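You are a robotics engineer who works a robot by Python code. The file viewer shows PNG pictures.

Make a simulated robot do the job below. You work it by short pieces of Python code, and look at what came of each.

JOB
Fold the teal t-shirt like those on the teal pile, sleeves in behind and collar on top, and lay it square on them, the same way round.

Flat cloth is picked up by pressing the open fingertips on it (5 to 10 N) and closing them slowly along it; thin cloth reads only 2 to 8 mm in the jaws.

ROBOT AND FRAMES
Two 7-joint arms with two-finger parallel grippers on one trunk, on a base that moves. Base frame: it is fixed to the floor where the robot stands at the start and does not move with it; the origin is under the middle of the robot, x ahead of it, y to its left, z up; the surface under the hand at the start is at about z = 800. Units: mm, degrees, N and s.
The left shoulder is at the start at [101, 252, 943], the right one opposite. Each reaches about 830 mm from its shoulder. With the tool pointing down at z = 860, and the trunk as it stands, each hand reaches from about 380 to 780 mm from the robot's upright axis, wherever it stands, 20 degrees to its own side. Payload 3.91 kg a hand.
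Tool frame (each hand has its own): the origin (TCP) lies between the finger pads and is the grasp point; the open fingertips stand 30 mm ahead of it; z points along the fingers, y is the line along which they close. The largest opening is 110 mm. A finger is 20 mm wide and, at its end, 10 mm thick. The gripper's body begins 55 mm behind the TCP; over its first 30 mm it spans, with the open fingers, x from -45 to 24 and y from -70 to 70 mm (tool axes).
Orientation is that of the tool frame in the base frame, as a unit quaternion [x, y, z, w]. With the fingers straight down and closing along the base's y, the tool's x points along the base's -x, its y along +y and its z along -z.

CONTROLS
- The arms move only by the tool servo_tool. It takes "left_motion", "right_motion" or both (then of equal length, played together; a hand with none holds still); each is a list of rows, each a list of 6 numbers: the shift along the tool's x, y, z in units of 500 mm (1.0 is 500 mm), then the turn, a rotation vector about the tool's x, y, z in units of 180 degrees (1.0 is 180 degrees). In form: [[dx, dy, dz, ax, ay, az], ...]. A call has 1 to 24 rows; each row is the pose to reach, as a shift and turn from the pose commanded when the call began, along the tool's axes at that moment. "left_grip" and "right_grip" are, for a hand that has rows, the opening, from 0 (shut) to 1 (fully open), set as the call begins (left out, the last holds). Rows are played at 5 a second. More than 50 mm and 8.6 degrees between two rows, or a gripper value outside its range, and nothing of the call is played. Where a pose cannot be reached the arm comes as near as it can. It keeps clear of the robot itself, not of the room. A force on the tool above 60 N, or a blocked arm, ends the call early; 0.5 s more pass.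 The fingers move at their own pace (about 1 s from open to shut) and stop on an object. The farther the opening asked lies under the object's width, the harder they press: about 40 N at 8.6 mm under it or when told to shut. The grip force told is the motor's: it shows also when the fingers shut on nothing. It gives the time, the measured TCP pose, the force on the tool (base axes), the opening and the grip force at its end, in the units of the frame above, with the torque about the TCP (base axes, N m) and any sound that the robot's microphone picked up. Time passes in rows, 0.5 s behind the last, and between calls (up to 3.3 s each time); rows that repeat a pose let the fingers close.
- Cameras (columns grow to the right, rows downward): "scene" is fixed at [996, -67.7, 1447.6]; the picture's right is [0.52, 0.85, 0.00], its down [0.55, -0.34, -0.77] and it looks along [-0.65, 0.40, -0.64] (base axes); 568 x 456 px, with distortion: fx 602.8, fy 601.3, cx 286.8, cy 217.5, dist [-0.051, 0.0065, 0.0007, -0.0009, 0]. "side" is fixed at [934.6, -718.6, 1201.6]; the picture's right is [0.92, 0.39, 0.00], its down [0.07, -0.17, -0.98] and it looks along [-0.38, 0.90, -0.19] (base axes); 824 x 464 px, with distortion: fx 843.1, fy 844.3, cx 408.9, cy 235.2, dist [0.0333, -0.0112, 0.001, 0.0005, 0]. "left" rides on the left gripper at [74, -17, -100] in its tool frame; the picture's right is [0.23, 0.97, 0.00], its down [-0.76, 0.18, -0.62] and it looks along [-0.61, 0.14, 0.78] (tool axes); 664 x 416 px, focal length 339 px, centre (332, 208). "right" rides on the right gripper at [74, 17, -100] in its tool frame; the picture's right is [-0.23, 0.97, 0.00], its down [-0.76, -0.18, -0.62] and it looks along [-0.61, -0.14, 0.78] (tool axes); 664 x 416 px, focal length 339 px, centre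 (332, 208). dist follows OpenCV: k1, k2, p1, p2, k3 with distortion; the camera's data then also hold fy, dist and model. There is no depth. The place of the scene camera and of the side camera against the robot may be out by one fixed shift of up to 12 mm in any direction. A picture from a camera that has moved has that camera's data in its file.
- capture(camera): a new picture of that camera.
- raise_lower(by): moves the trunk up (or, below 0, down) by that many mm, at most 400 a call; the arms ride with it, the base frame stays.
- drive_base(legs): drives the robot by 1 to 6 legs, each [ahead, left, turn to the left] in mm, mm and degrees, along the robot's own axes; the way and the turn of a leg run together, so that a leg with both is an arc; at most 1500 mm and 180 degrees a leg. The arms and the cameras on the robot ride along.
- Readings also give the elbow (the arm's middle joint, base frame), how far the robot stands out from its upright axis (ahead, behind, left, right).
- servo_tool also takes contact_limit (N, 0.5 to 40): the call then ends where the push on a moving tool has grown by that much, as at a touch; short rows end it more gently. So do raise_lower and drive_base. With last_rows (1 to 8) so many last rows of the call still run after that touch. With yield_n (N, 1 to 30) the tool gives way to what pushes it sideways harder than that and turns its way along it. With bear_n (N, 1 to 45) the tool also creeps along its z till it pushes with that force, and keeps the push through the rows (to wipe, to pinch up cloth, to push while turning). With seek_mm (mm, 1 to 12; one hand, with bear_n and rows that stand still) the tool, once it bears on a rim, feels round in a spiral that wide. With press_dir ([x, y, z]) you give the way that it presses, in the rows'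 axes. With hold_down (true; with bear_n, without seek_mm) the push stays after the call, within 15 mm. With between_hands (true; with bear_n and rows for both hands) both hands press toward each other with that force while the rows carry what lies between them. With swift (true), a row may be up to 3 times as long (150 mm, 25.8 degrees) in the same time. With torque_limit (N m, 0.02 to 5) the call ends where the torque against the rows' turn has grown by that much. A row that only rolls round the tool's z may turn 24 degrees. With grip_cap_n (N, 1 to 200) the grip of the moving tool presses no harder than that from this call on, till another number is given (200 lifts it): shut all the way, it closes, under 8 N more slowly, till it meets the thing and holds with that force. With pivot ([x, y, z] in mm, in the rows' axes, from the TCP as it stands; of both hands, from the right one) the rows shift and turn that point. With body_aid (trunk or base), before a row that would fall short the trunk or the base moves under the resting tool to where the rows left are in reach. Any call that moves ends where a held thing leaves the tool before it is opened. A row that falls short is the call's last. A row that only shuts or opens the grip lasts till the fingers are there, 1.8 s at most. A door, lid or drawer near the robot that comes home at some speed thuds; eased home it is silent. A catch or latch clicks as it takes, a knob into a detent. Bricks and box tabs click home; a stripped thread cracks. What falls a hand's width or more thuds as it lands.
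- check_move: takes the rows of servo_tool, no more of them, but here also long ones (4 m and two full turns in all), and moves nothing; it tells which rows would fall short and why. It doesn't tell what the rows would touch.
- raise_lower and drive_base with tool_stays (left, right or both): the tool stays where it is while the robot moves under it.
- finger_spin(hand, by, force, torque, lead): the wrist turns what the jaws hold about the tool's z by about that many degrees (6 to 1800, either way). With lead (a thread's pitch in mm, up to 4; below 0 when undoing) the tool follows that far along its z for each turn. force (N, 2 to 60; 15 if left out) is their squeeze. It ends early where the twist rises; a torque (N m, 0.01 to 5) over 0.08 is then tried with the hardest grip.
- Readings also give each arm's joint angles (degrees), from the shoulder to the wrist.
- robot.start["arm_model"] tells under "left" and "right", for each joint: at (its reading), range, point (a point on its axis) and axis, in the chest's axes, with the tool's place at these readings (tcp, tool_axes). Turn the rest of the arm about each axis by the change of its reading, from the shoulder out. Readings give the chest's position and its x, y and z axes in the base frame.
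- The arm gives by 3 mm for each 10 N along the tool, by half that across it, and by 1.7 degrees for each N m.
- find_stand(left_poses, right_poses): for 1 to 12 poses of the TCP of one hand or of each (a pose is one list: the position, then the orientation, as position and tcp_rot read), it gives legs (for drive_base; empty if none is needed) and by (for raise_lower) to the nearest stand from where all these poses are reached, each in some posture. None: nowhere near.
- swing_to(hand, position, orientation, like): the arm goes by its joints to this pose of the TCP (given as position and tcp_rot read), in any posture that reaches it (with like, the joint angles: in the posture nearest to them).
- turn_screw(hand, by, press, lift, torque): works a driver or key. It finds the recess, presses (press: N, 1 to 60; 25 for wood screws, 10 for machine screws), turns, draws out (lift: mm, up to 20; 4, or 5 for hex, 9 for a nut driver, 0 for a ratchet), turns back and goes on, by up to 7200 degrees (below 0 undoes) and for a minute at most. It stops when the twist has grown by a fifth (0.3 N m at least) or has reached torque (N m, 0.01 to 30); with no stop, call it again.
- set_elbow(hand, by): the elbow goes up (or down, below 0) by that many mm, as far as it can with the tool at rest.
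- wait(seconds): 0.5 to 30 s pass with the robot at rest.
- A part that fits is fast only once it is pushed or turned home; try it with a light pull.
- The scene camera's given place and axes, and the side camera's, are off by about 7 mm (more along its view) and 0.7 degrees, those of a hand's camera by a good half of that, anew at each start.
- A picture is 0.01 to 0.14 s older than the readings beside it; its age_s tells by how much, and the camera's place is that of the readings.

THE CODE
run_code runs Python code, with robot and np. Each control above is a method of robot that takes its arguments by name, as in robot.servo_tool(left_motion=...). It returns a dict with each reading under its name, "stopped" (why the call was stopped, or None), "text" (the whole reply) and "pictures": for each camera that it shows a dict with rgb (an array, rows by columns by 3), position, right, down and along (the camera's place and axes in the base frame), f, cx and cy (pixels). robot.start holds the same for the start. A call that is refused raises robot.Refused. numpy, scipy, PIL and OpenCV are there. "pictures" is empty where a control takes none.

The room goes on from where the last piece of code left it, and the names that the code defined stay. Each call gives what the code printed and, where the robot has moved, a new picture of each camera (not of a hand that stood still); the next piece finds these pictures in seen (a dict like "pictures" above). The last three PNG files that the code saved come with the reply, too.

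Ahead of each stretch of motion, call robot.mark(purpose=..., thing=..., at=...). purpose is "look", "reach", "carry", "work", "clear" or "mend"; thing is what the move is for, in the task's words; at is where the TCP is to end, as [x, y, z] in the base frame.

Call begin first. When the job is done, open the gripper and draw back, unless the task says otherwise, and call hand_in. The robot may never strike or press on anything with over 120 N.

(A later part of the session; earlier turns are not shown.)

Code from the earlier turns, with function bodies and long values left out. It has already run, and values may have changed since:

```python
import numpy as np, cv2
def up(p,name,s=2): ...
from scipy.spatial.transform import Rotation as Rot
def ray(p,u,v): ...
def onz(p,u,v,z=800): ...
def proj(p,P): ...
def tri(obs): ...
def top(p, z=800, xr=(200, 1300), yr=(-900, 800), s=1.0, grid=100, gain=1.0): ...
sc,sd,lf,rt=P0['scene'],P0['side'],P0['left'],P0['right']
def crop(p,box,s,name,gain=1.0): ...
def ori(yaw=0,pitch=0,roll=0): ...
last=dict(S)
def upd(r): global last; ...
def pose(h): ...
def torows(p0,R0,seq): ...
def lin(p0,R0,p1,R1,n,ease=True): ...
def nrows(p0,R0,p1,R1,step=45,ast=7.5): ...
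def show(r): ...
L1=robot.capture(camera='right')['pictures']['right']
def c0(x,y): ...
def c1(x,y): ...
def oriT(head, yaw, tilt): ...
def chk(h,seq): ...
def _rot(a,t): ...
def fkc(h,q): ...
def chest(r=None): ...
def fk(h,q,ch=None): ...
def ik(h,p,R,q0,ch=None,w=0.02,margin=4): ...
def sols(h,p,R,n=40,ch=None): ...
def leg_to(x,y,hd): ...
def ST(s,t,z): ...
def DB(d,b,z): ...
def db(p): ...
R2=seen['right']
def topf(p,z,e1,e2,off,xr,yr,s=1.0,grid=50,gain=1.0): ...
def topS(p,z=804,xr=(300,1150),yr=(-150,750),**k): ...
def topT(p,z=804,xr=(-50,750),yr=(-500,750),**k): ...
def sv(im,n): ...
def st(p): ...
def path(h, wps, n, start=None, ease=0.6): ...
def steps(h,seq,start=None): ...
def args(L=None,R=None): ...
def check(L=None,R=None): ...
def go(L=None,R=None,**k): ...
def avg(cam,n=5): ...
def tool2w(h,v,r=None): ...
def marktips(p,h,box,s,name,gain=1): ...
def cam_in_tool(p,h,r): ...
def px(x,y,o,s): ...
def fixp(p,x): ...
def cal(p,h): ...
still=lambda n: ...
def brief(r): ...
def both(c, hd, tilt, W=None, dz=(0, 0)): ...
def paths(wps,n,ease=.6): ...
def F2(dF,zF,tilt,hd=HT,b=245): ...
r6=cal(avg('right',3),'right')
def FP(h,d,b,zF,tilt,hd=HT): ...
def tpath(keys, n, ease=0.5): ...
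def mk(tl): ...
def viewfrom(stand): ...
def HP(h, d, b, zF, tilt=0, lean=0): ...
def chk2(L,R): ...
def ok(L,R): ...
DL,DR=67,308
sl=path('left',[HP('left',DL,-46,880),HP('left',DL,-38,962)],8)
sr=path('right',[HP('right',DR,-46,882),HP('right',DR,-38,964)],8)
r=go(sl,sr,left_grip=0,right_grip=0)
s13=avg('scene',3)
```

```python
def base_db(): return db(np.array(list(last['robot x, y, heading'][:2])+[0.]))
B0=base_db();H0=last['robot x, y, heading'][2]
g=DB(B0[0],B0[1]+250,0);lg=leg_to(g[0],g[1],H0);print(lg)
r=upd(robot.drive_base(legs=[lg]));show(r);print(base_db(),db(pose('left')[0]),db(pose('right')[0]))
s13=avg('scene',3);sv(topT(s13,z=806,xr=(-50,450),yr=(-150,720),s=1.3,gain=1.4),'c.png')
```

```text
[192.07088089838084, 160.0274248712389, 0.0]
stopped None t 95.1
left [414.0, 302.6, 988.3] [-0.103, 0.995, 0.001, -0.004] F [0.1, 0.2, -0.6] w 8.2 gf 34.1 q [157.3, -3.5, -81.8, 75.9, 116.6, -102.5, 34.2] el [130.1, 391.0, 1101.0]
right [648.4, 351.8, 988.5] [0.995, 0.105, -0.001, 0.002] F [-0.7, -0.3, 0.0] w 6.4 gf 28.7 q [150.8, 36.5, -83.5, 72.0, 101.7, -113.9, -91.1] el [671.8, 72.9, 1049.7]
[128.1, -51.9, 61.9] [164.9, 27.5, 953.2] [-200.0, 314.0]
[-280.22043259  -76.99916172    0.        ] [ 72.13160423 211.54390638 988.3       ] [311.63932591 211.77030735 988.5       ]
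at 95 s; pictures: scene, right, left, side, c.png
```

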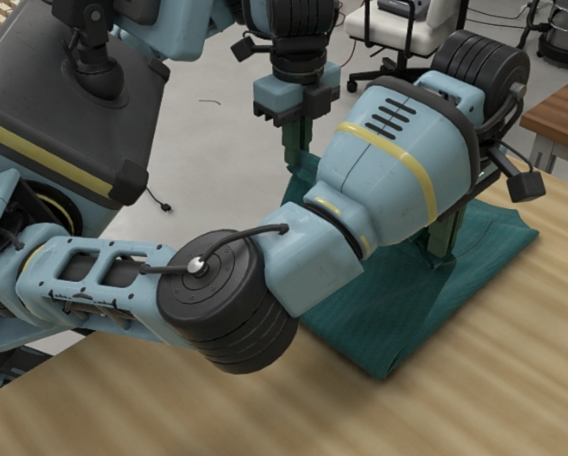

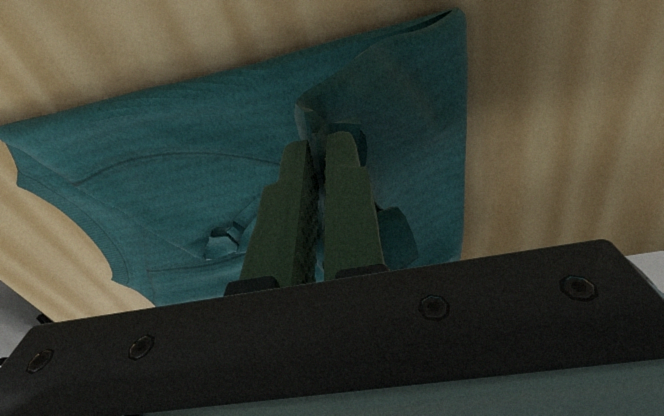

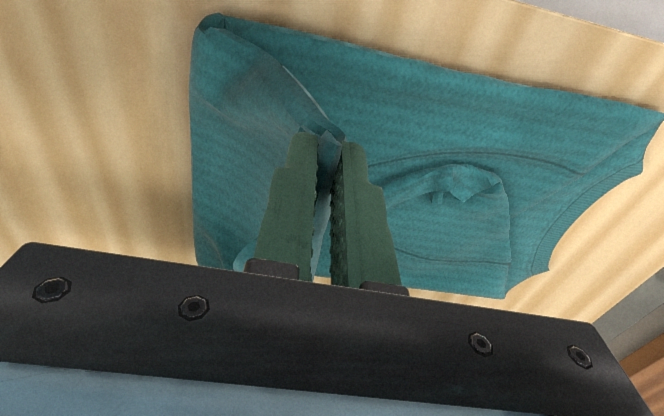

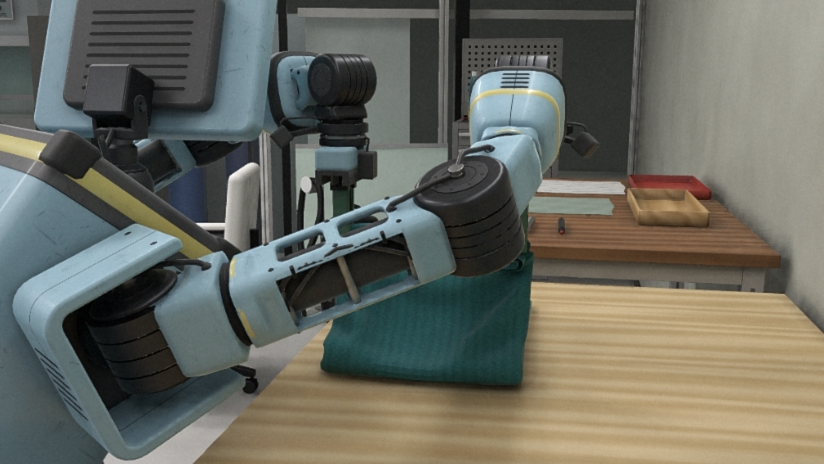

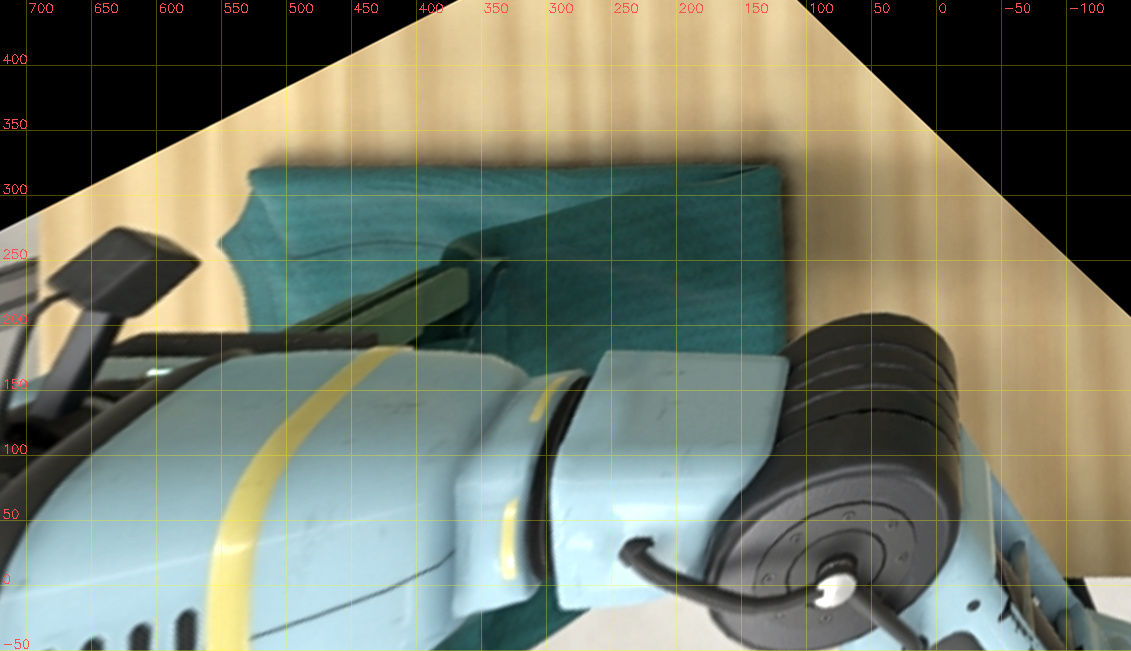

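```python
sdp=avg('side',2);x0,y0,h0=last['robot x, y, heading'];ey=np.array([-np.sin(np.radians(h0)),np.cos(np.radians(h0)),0]);exx=np.array([ey[1],-ey[0],0])
for uv in((122,459),(227,392),(15,305),(130,226)):
    rr=ray(sdp,*uv);o=np.array(sdp['position']);k=(-305-ey@(o-[x0,y0,0]))/(ey@rr);P=o+k*rr;print(uv,'robot x',round(exx@(P-[x0,y0,0])),'d,b,z',db(P).round(0))
l14=cal(avg('left',3),'left');r14=cal(avg('right',3),'right')
print('tips L cam',db(onz(l14,643,172,801)).round(0),db(onz(l14,549,271,801)).round(0),'R cam',db(onz(r14,17,186,803)).round(0),db(onz(r14,113,281,803)).round(0))
sv(np.hstack([topT(l14,z=804,xr=(0,380),yr=(80,600),s=1.4),topT(r14,z=806,xr=(0,380),yr=(80,600),s=1.4,gain=1.8)]),'a.png')
```

```text
(122, 459) robot x 41 d,b,z [ -20. -241.  857.]
(227, 392) robot x 147 d,b,z [  48. -160.  894.]
(15, 305) robot x -37 d,b,z [ -70. -301. 1015.]
(130, 226) robot x 61 d,b,z [  -7. -226. 1069.]
tips L cam [105. 545. 801.] [257. 544. 801.] R cam [262. 547. 803.] [109. 544. 803.]
at 95 s; pictures: a.png
```

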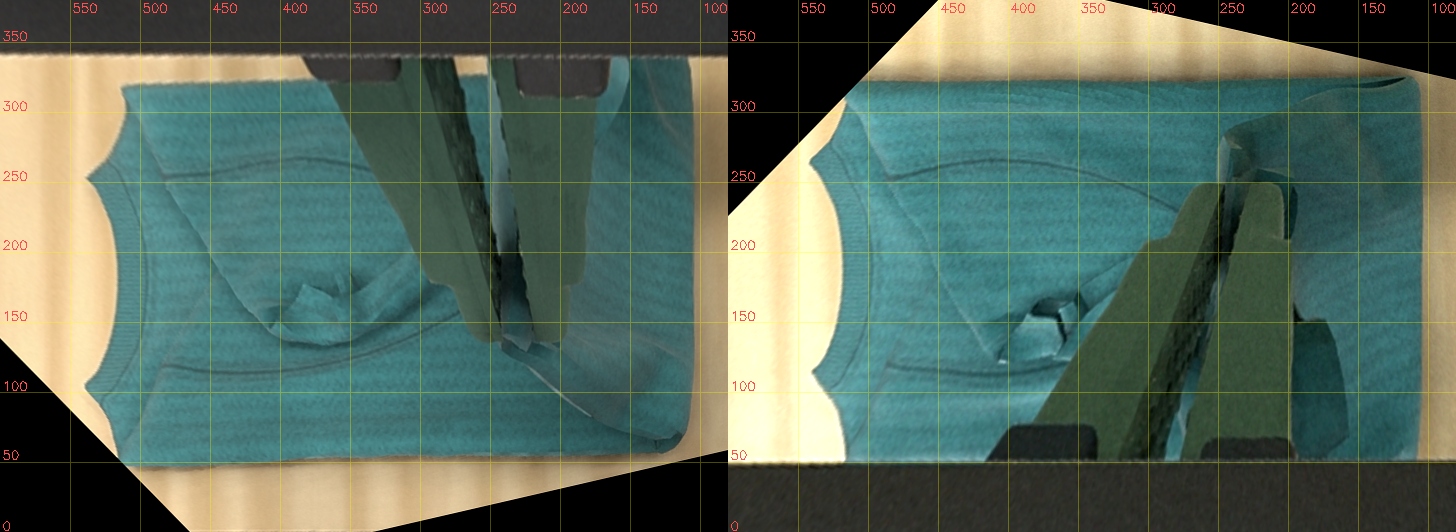

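```python
B0=base_db();H0=last['robot x, y, heading'][2]
g=DB(B0[0]-10,B0[1]+185,0);lg=leg_to(g[0],g[1],H0);print(lg)
r=upd(robot.drive_base(legs=[lg]));show(r);print(base_db(),db(pose('left')[0]),db(pose('right')[0]))
s13=avg('scene',3);l14=cal(avg('left',3),'left');r14=cal(avg('right',3),'right')
sv(topT(s13,z=806,xr=(-50,450),yr=(-150,720),s=1.3,gain=1.4),'c.png')
sv(np.hstack([topT(l14,z=804,xr=(0,380),yr=(100,620),s=1.4),topT(r14,z=806,xr=(0,380),yr=(100,620),s=1.4,gain=1.8)]),'a.png')
```

```text
[135.51105677013885, 126.33983335844718, 0.0]
stopped None t 97.3
left [366.4, 479.2, 988.0] [-0.101, 0.995, 0.001, -0.004] F [0.0, 0.1, -0.5] w 8.2 gf 34.3 q [157.3, -3.5, -81.8, 75.9, 116.6, -102.5, 34.2] el [82.9, 568.1, 1101.0]
right [601.3, 527.6, 988.8] [0.995, 0.103, -0.001, 0.002] F [-0.4, -0.3, 0.1] w 6.4 gf 28.8 q [150.8, 36.5, -83.5, 72.0, 101.7, -113.9, -91.1] el [624.2, 249.1, 1050.0]
[77.7, 126.6, 61.9] [116.8, 204.6, 953.0] [-200.0, 314.0]
[-293.05280373  108.03526819    0.        ] [ 61.65151928 394.1458993  988.        ] [301.48507781 393.48695834 988.8       ]
at 97 s; pictures: scene, right, left, side, c.png, a.png
```

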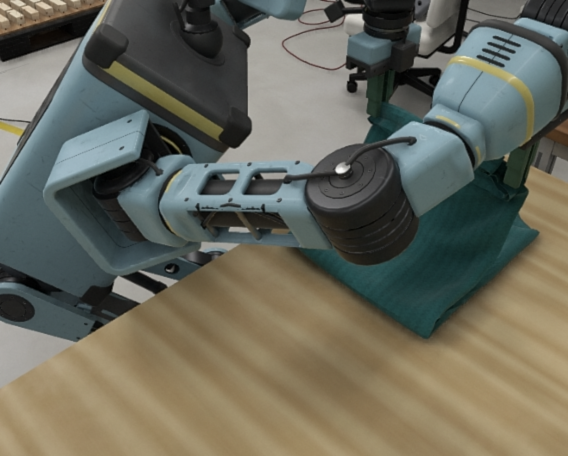

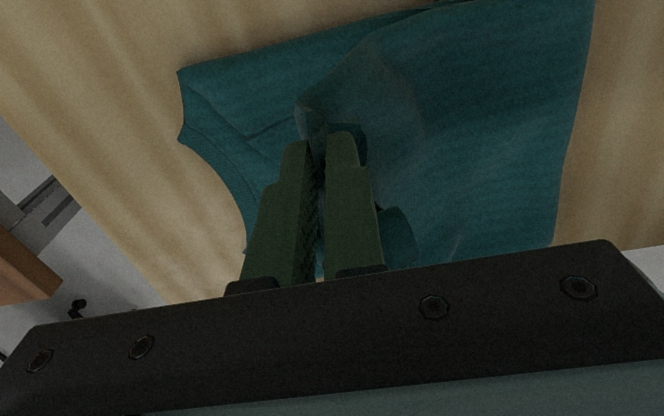

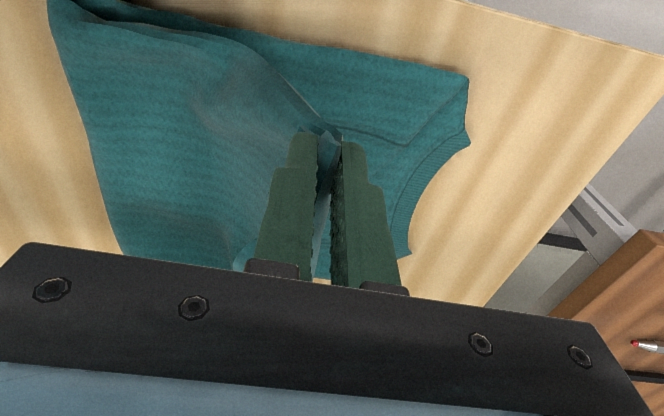

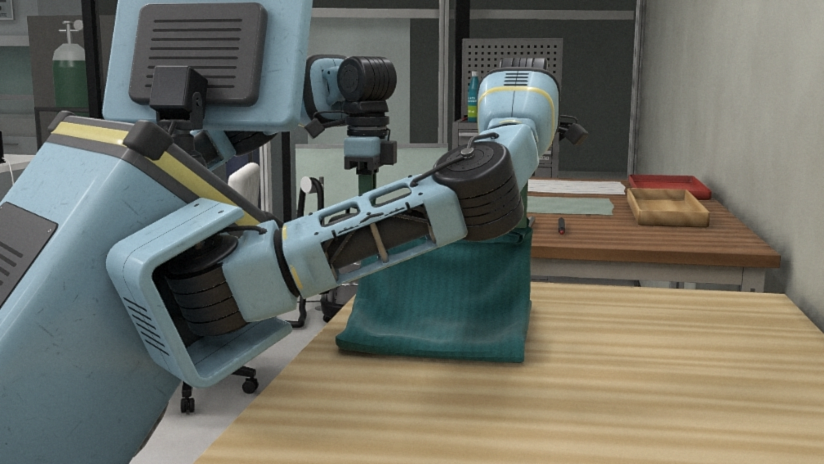

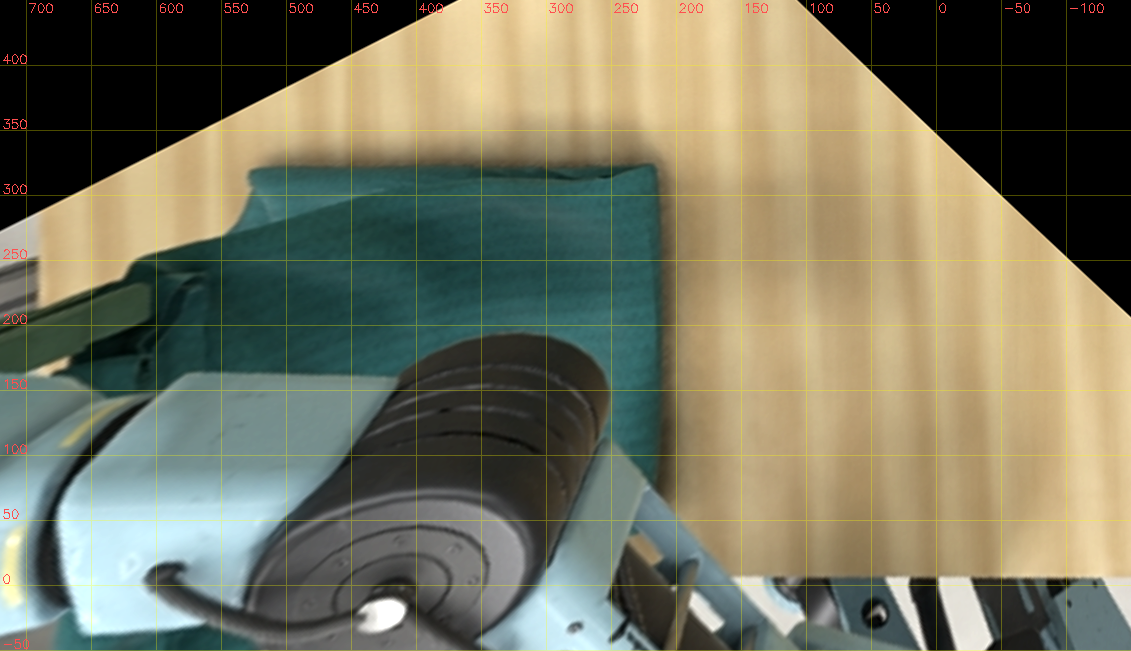

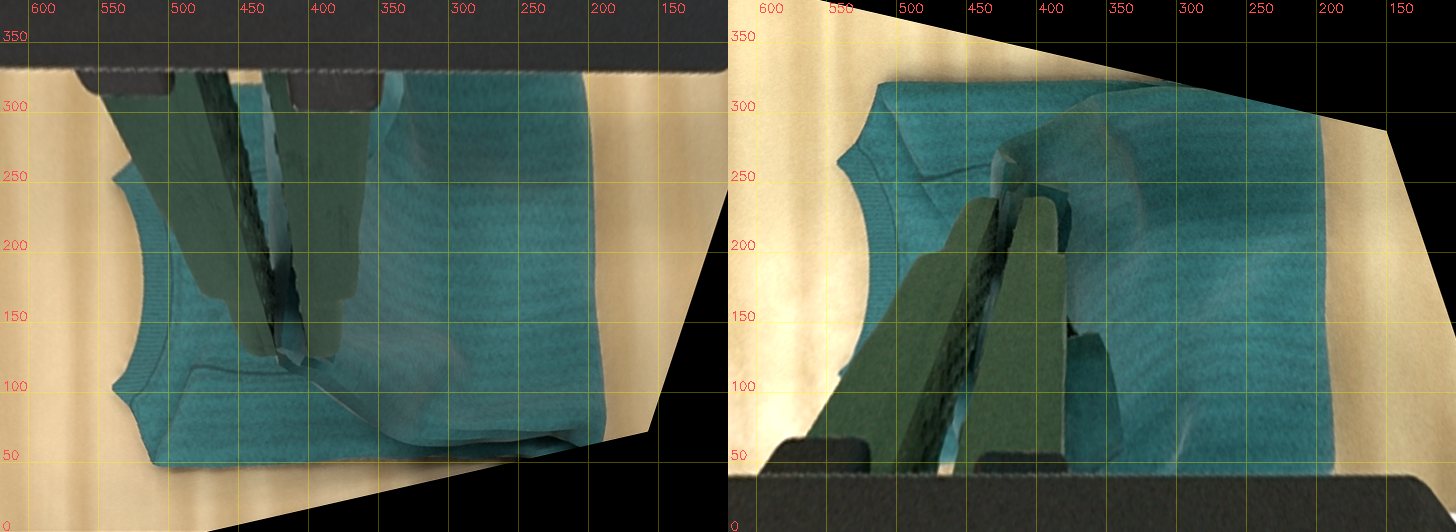

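```python
DL,DR=64,304
for tl in(-22,-15,-8,0):
    sl=path('left',[HP('left',DL,450,895,tl*.4),HP('left',DL,497,828,tl)],9);sr=path('right',[HP('right',DR,450,897,tl*.4),HP('right',DR,497,831,tl)],9)
    t_=chk2(sl,sr);print(tl,t_[:150])
    if t_.startswith('every'): break
else: raise SystemExit
r=go(sl,sr)
s13=avg('scene',3);l14=cal(avg('left',3),'left');r14=cal(avg('right',3),'right')
crop(s13,(280,120,568,370),4,'a.png',1.6)
crop(avg('side',3),(300,220,600,400),4,'b.png',1.4)
```

```text
-22 right hand would fall short: row 8, 9 (row 8: joint 6 at its end (1 is at the shoulder); short by 6.0 mm and 1.0 degrees; no clear posture reaches the
-15 every row is in reach
stopped None t 99.8
left [346.0, 588.3, 857.4] [-0.1, 0.986, -0.129, 0.013] F [0.3, -0.4, 0.2] w 8.2 gf 33.1 q [138.1, 10.3, -85.7, 77.7, 111.7, -92.8, 19.4] el [31.0, 641.0, 996.0]
right [581.5, 636.6, 859.7] [0.986, 0.102, 0.013, 0.128] F [-0.4, -0.5, 1.3] w 6.4 gf 28.5 q [139.8, 6.2, -96.4, 28.0, 94.7, -111.1, -109.6] el [507.0, 386.0, 1001.0]
[77.6, 127.0, 61.9] [116.7, 204.3, 953.8] [-200.0, 314.0]
at 100 s; pictures: scene, right, left, side, a.png, b.png
```

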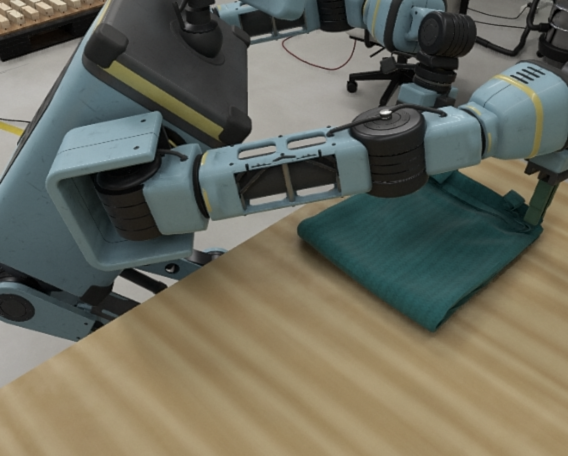

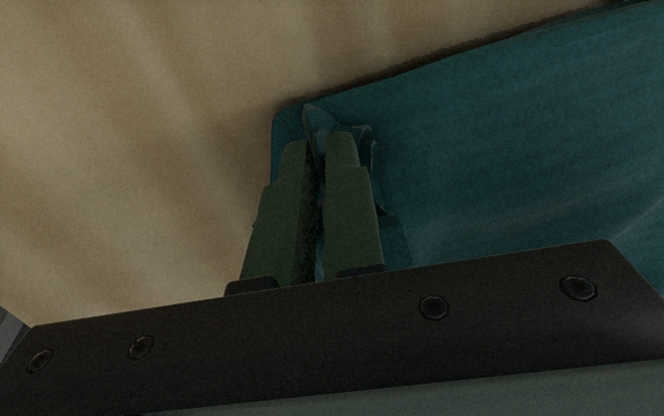

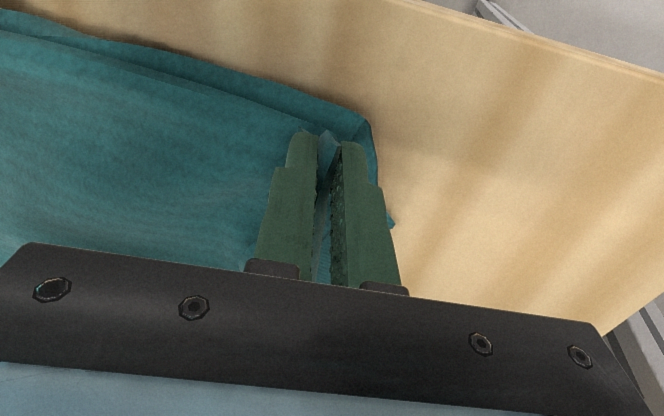

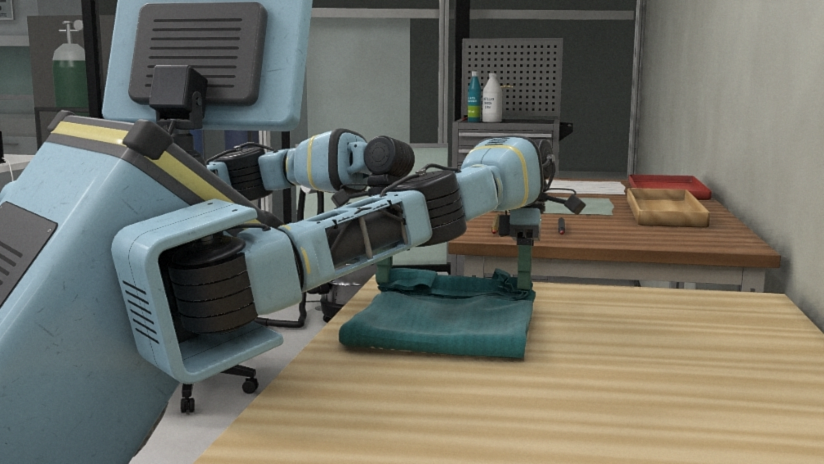

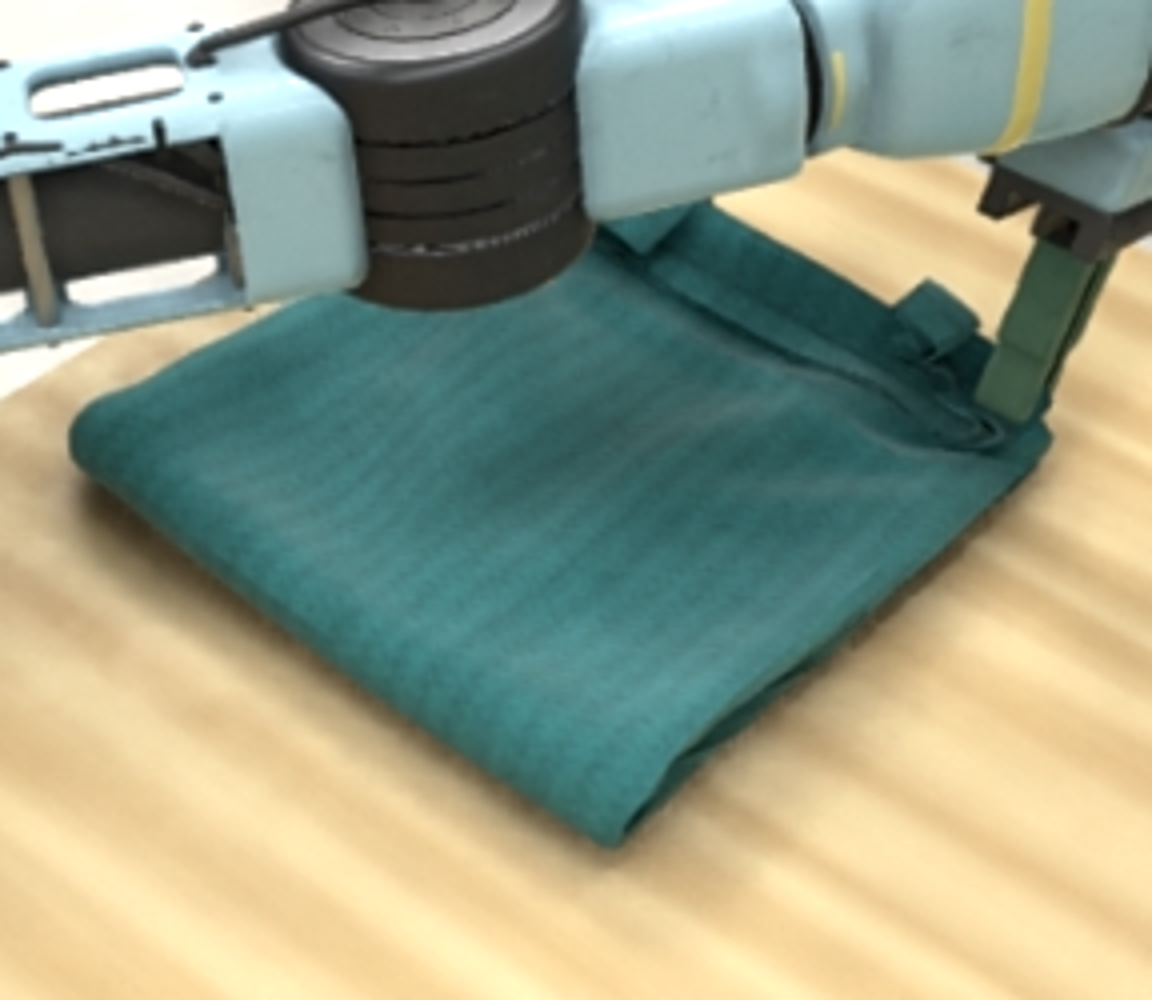

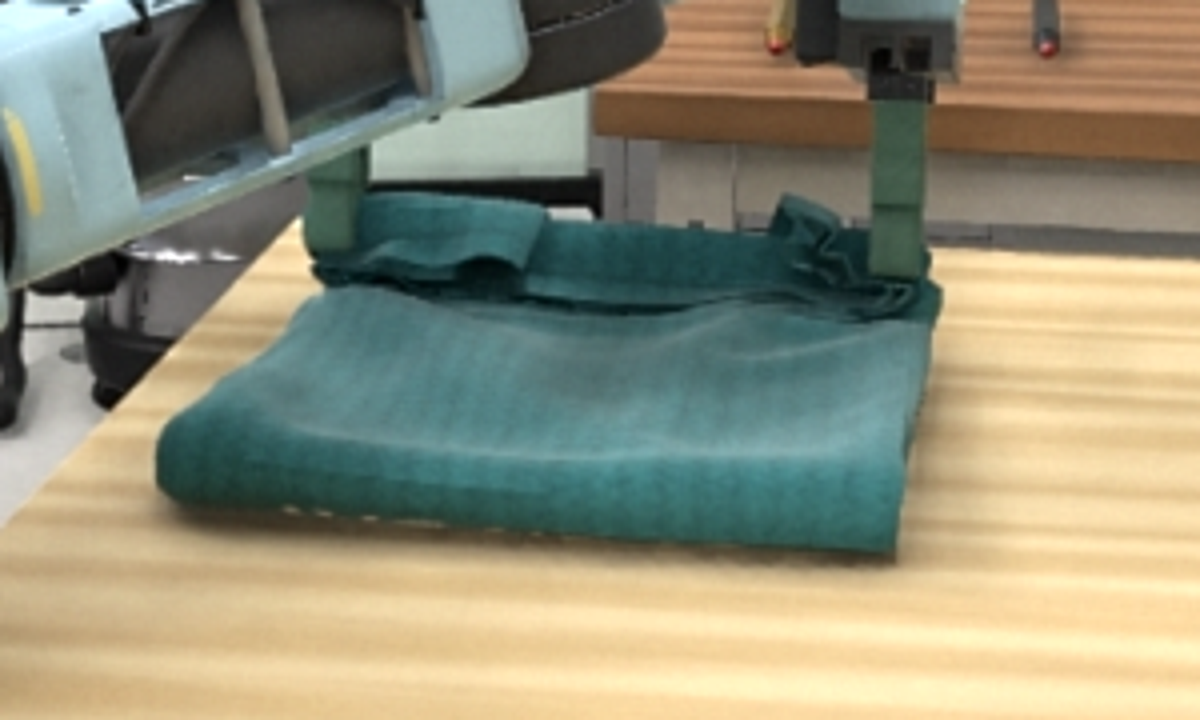

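```python
show(last);print(db(pose('left')[0]),db(pose('right')[0]))
DL,DR=64,304
wl=[HP('left',DL,525,829,-8),HP('left',DL,560,828,0),HP('left',DL,568,870,3),HP('left',DL,520,930,3)]
wr=[HP('right',DR,525,833,-8),HP('right',DR,560,831,0),HP('right',DR,568,873,3),HP('right',DR,520,932,3)]
aL=HP('left',DL,497,831,-15);aR=HP('right',DR,497,835,-15)
sl=[aL,aL]+path('left',wl,13,start=aL,ease=.5);sr=[aR,aR]+path('right',wr,13,start=aR,ease=.5)
print(steps('left',sl),chk2(sl,sr))
```

```text
stopped None t 99.8
left [346.0, 588.3, 857.4] [-0.1, 0.986, -0.129, 0.013] F [0.3, -0.4, 0.2] w 8.2 gf 33.1 q [138.1, 10.3, -85.7, 77.7, 111.7, -92.8, 19.4] el [31.0, 641.0, 996.0]
right [581.5, 636.6, 859.7] [0.986, 0.102, 0.013, 0.128] F [-0.4, -0.5, 1.3] w 6.4 gf 28.5 q [139.8, 6.2, -96.4, 28.0, 94.7, -111.1, -109.6] el [507.0, 386.0, 1001.0]
[77.6, 127.0, 61.9] [116.7, 204.3, 953.8] [-200.0, 314.0]
[ 63.99314381 505.11205087 857.4       ] [304.39357317 504.23252554 859.7       ]
(np.float64(22.2), np.float64(3.2)) right hand would fall short: row 9, 10, 11, 12 (row 9: the arm is stretched; short by 11.0 mm and 1.0 degrees; another posture of the arm reaches the last pose; with body_aid the robot looks for a place from which the rows are in reach)
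at 100 s; pictures: scene, side
```

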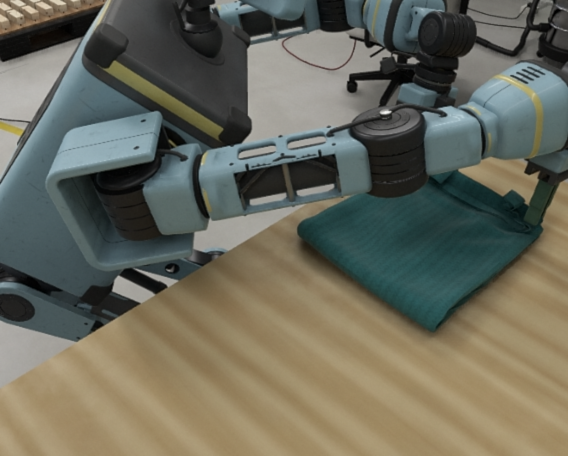

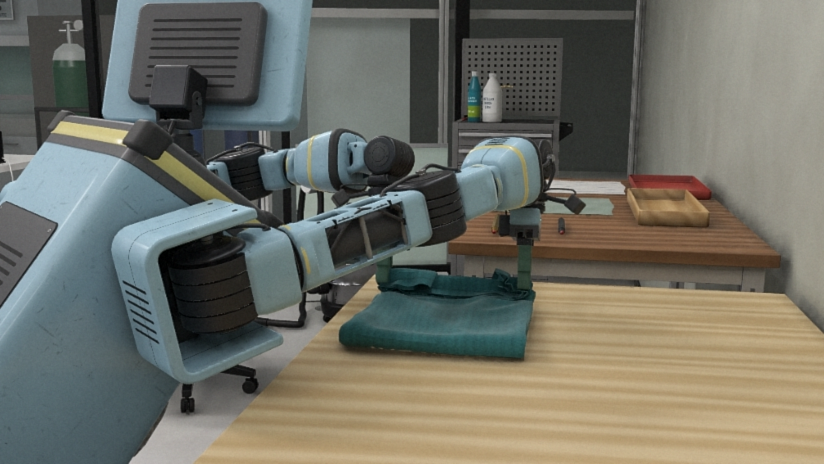

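```python
wl=[HP('left',DL,525,829,-8),HP('left',DL,562,828,3),HP('left',DL,570,872,10),HP('left',DL,510,922,6),HP('left',DL+15,410,930,0)]
wr=[HP('right',DR,525,833,-8),HP('right',DR,562,831,3),HP('right',DR,570,875,10),HP('right',DR,510,924,6),HP('right',DR-5,410,932,0)]
sl=[aL,aL]+path('left',wl,18,start=aL,ease=.7);sr=[aR,aR]+path('right',wr,18,start=aR,ease=.7)
t_=chk2(sl,sr);print(steps('left',sl),t_)
if t_.startswith('every'):
    robot.mark(purpose="clear",thing="teal t-shirt, hem laid on the shoulders",at=list(wr[-1][0]))
    r=go(sl,sr,left_grip=.25,right_grip=.25)
    s15=avg('scene',3);l15=cal(avg('left',3),'left');r15=cal(avg('right',3),'right')
    crop(s15,(280,120,568,370),4,'a.png',1.6)
    crop(avg('side',3),(300,220,600,400),4,'b.png',1.4)
    sv(np.hstack([topT(l15,z=820,xr=(0,380),yr=(150,620),s=1.6),topT(r15,z=822,xr=(0,380),yr=(150,620),s=1.6,gain=1.8)]),'c.png')
```

```text
(np.float64(28.3), np.float64(3.8)) every row is in reach
stopped None t 104.2
left [381.0, 497.5, 959.5] [-0.105, 0.994, 0.0, -0.001] F [-0.3, 0.0, -0.1] w 27.0 gf 0.0 q [153.5, -4.1, -83.2, 74.2, 112.7, -100.9, 32.3] el [91.0, 575.2, 1081.0]
right [594.9, 543.5, 962.8] [0.995, 0.102, 0.001, 0.0] F [-0.3, -0.3, 0.3] w 27.4 gf 0.1 q [151.2, 35.6, -89.2, 72.6, 103.5, -108.3, -90.7] el [620.9, 254.0, 1050.0]
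[77.6, 127.0, 61.9] [116.8, 204.7, 953.3] [-200.0, 314.0]
at 104 s; pictures: scene, right, left, side, a.png, b.png, c.png
```

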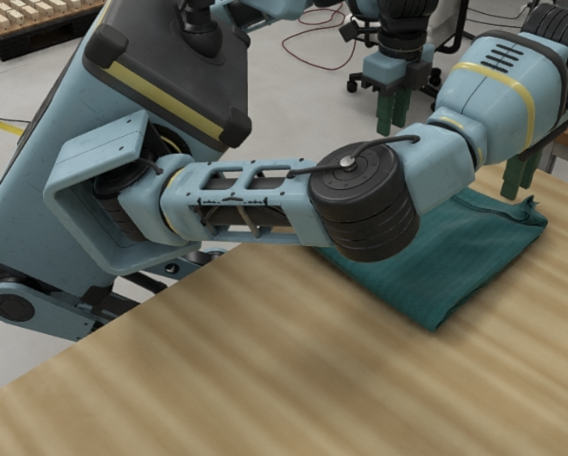

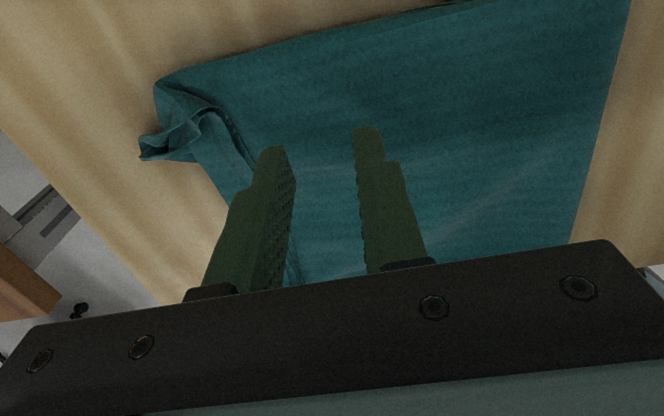

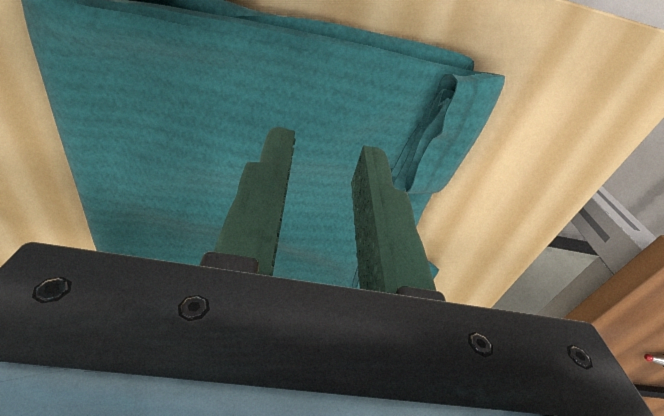

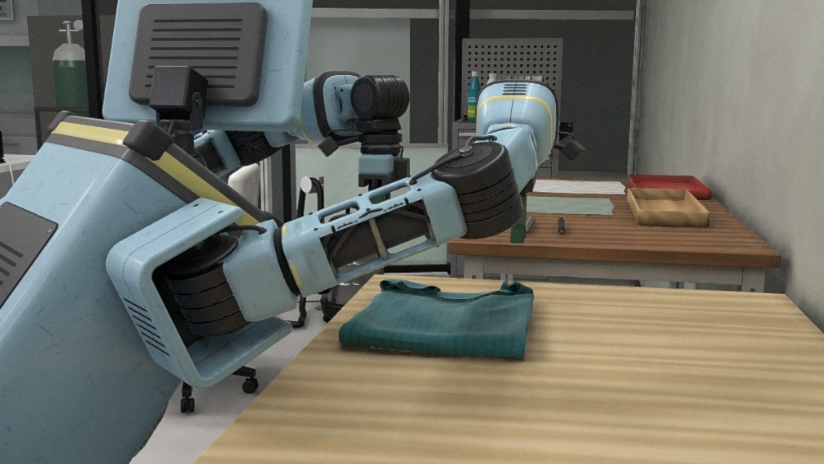

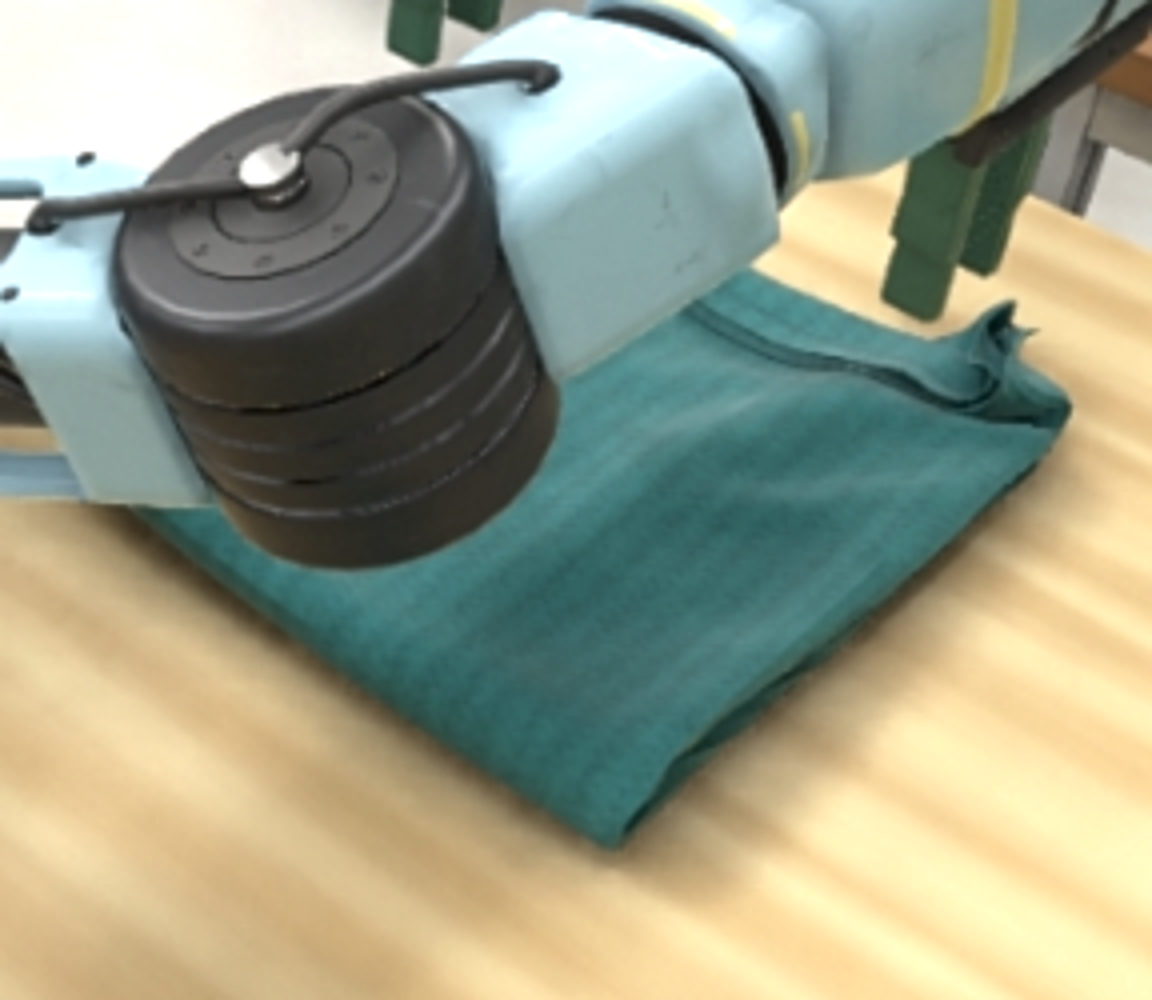

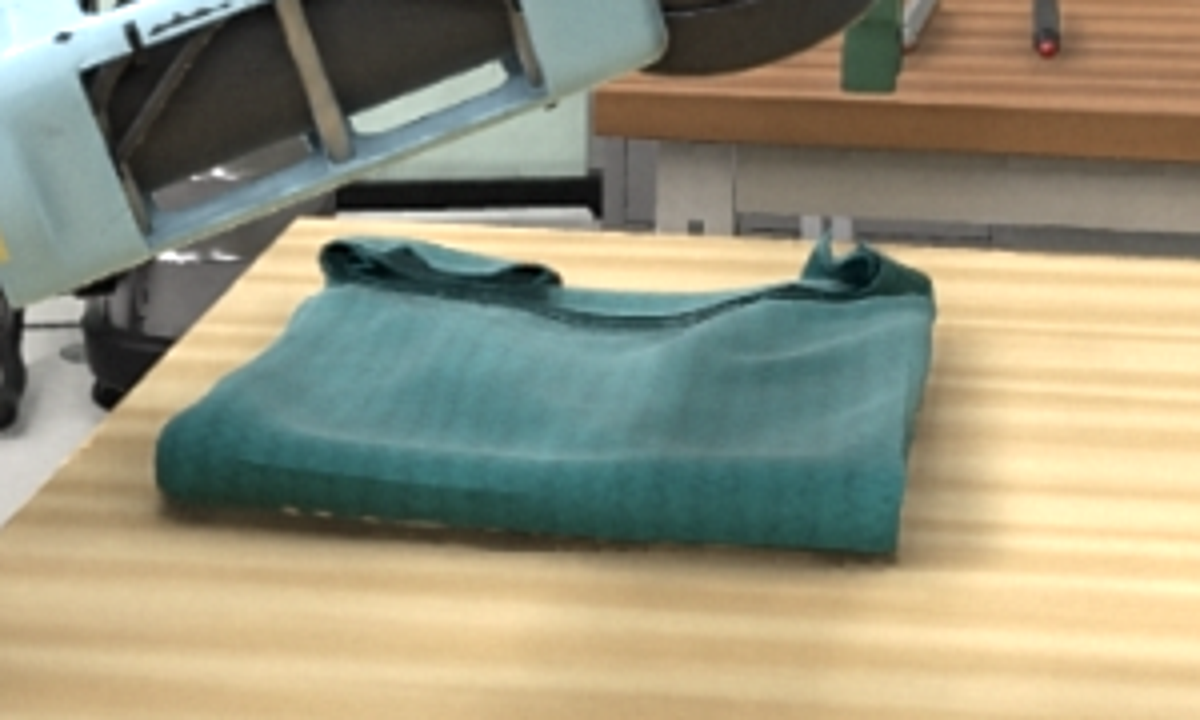

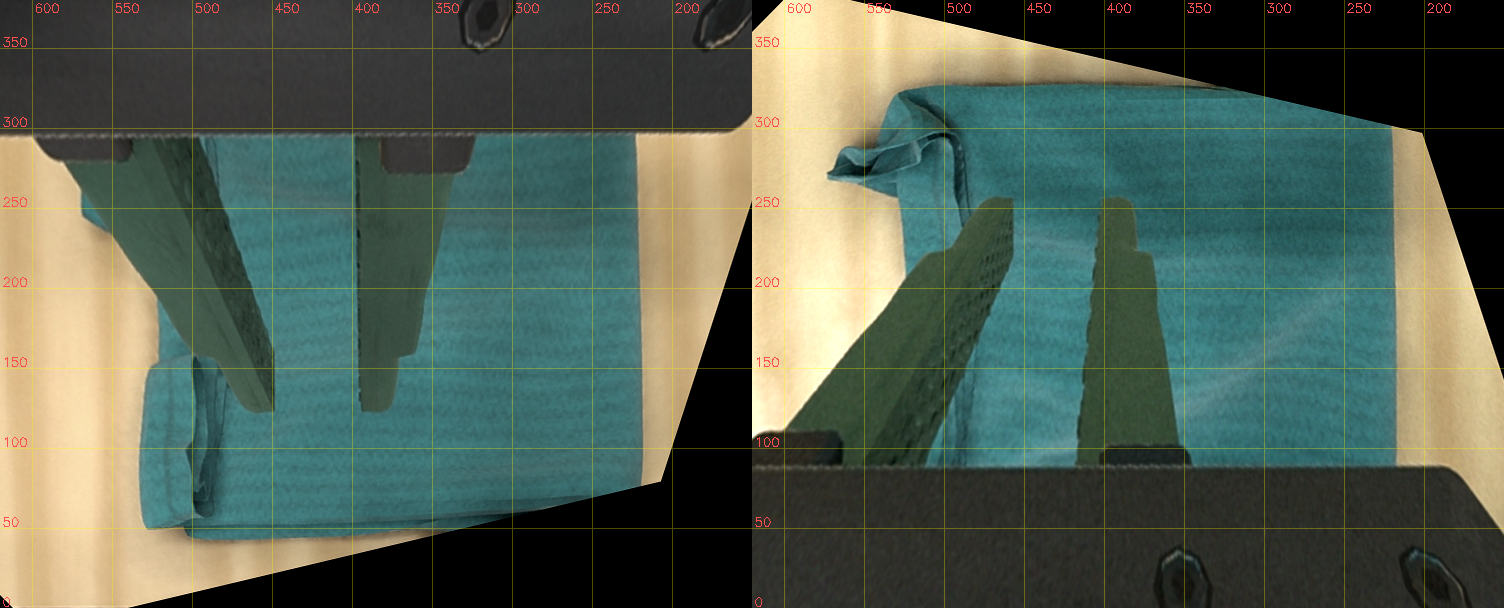

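```python
rtc,L1c,R2c=cal(rt,'right'),cal(L1,'right'),cal(R2,'right')
def rep(n,o):
    X,e=tri(o);print(n,db(X).round(0),e)
rep('top tip L',[(rtc,*c0(703,270)),(L1c,*c1(675,75)),(r6,*px(1073,80,(0,0),4))])
rep('low tip L',[(rtc,*c0(752,193)),(L1c,*c1(692,46)),(r6,*px(1141,136,(0,0),4))])
rep('top sh L',[(rtc,*c0(1015,323)),(L1c,*c1(800,112)),(r6,*px(992,520,(0,0),4))])
rep('low sh L',[(rtc,*c0(1058,260)),(L1c,*c1(812,88)),(r6,*px(1043,524,(0,0),4))])
rep('top tip R',[(rtc,*c0(237,452)),(L1c,*c1(452,154))])
rep('top far L',[(L1c,*c1(841,408)),(R2c,*px(590,690,(0,0),4))])
rep('print corner',[(L1c,*c1(778,360)),(R2c,*px(295,555,(0,0),4))])
for z in(828,834):
    print(z,{k:db(onz(L1c,*c1(*v),z))[:2].round(0).tolist() for k,v in dict(colL=(675,75),colR=(452,154),shL=(800,112),shR=(393,244),fL=(841,408),fR=(577,466),midL=(828,270),midR=(490,360),fM=(715,438)).items()})
sv(np.hstack([topT(L1c,z=832,xr=(200,700),yr=(-520,-120),s=1.7,gain=1.7),topT(r6,z=832,xr=(200,700),yr=(-320,-120),s=1.7,gain=1.7),topT(R2c,z=832,xr=(200,700),yr=(-320,-120),s=1.7,gain=1.7)]),'a.png')
```

```text
top tip L [ 268. -250.  815.] [array([ 0.7, -1.2]), array([-2.1,  4. ]), array([4.3, 2.7])]
low tip L [ 265. -237.  795.] [array([ 0.4, -1.2]), array([-1.6,  3.9]), array([3.3, 2. ])]
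top sh L [ 308. -183.  825.] [array([-0.4, -1.9]), array([-1.4,  3.4]), array([1.6, 2.6])]
low sh L [ 307. -171.  806.] [array([-1.2, -2.6]), array([-1. ,  3.7]), array([0.6, 3.2])]
top tip R [ 257. -382.  838.] [array([-0.4, -0.2]), array([0.6, 0.5])]
top far L [ 613. -180.  830.] [array([ 0.1, -0.8]), array([-0.2,  1. ])]
print corner [ 522. -228.  833.] [array([-0.1,  1.3]), array([ 0.2, -1.6])]
828 {'colL': [257.0, -246.0], 'colR': [261.0, -387.0], 'shL': [302.0, -181.0], 'shR': [309.0, -459.0], 'fL': [618.0, -180.0], 'fR': [621.0, -453.0], 'midL': [434.0, -176.0], 'midR': [439.0, -456.0], 'fM': [624.0, -306.0]}
834 {'colL': [254.0, -245.0], 'colR': [258.0, -384.0], 'shL': [298.0, -181.0], 'shR': [305.0, -456.0], 'fL': [610.0, -181.0], 'fR': [612.0, -449.0], 'midL': [429.0, -177.0], 'midR': [433.0, -452.0], 'fM': [615.0, -304.0]}
at 104 s; pictures: a.png
```

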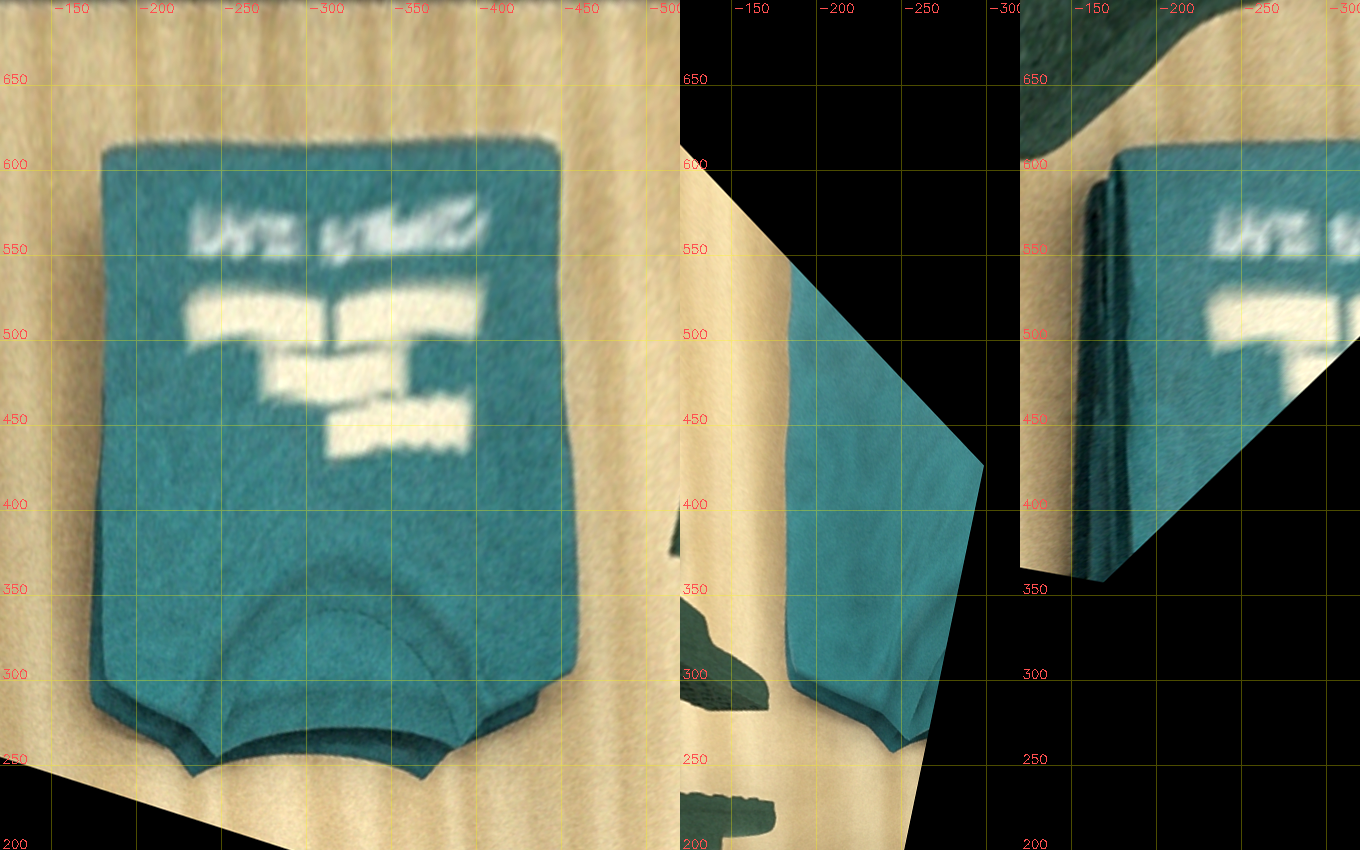

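```python
def pairR(xF,zF,tilt,yc=0,rot=0,W=202):
    # pair of poses in the robot's present frame; rot: heading of the pair relative to the robot
    x0,y0,h0=last['robot x, y, heading'];Q=Rot.from_euler('z',h0,degrees=True);hd=h0+rot
    c=Q.apply([xF,yc,0])+[x0,y0,zF];e=np.array([-np.sin(np.radians(hd)),np.cos(np.radians(hd)),0]);out=[]
    for sg,yw in((1,-90),(-1,90)):
        R=oriT(hd,yw,tilt);out.append((c+sg*e*W/2-R.apply([0,0,30]),R))
    return out
def chkp(ws): return chk2([w[0] for w in ws],[w[1] for w in ws])
B0=base_db();print(B0)
for o in(340,380):
    V=viewfrom((-293,245-o,50.1))
    def PP(b,zF,t): return [V(HP('left',87,b,zF,t)),V(HP('right',289,b,zF,t))]
    ws=[PP(245,900,12),PP(245,812,14),PP(290,900,22),PP(370,1040,45),PP(440,1180,70)]
    print(o,chkp(ws)[:300])
    if o==340: ws0=ws
for xF,tl in((560,50),(600,55),(600,70),(640,60),(640,75),(680,75)):
    ws=ws0+[pairR(xF,1185,tl),pairR(xF+150,1040,tl*.65)]
    print(xF,tl,chkp(ws)[:200])
```

```text
[-293.06889205  108.44726475    0.        ]
340 every row is in reach
380 every row is in reach
560 50 every row is in reach
600 55 every row is in reach
600 70 every row is in reach
640 60 every row is in reach
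640 75 every row is in reach
680 75 every row is in reach
at 104 s; pictures: scene, side
```

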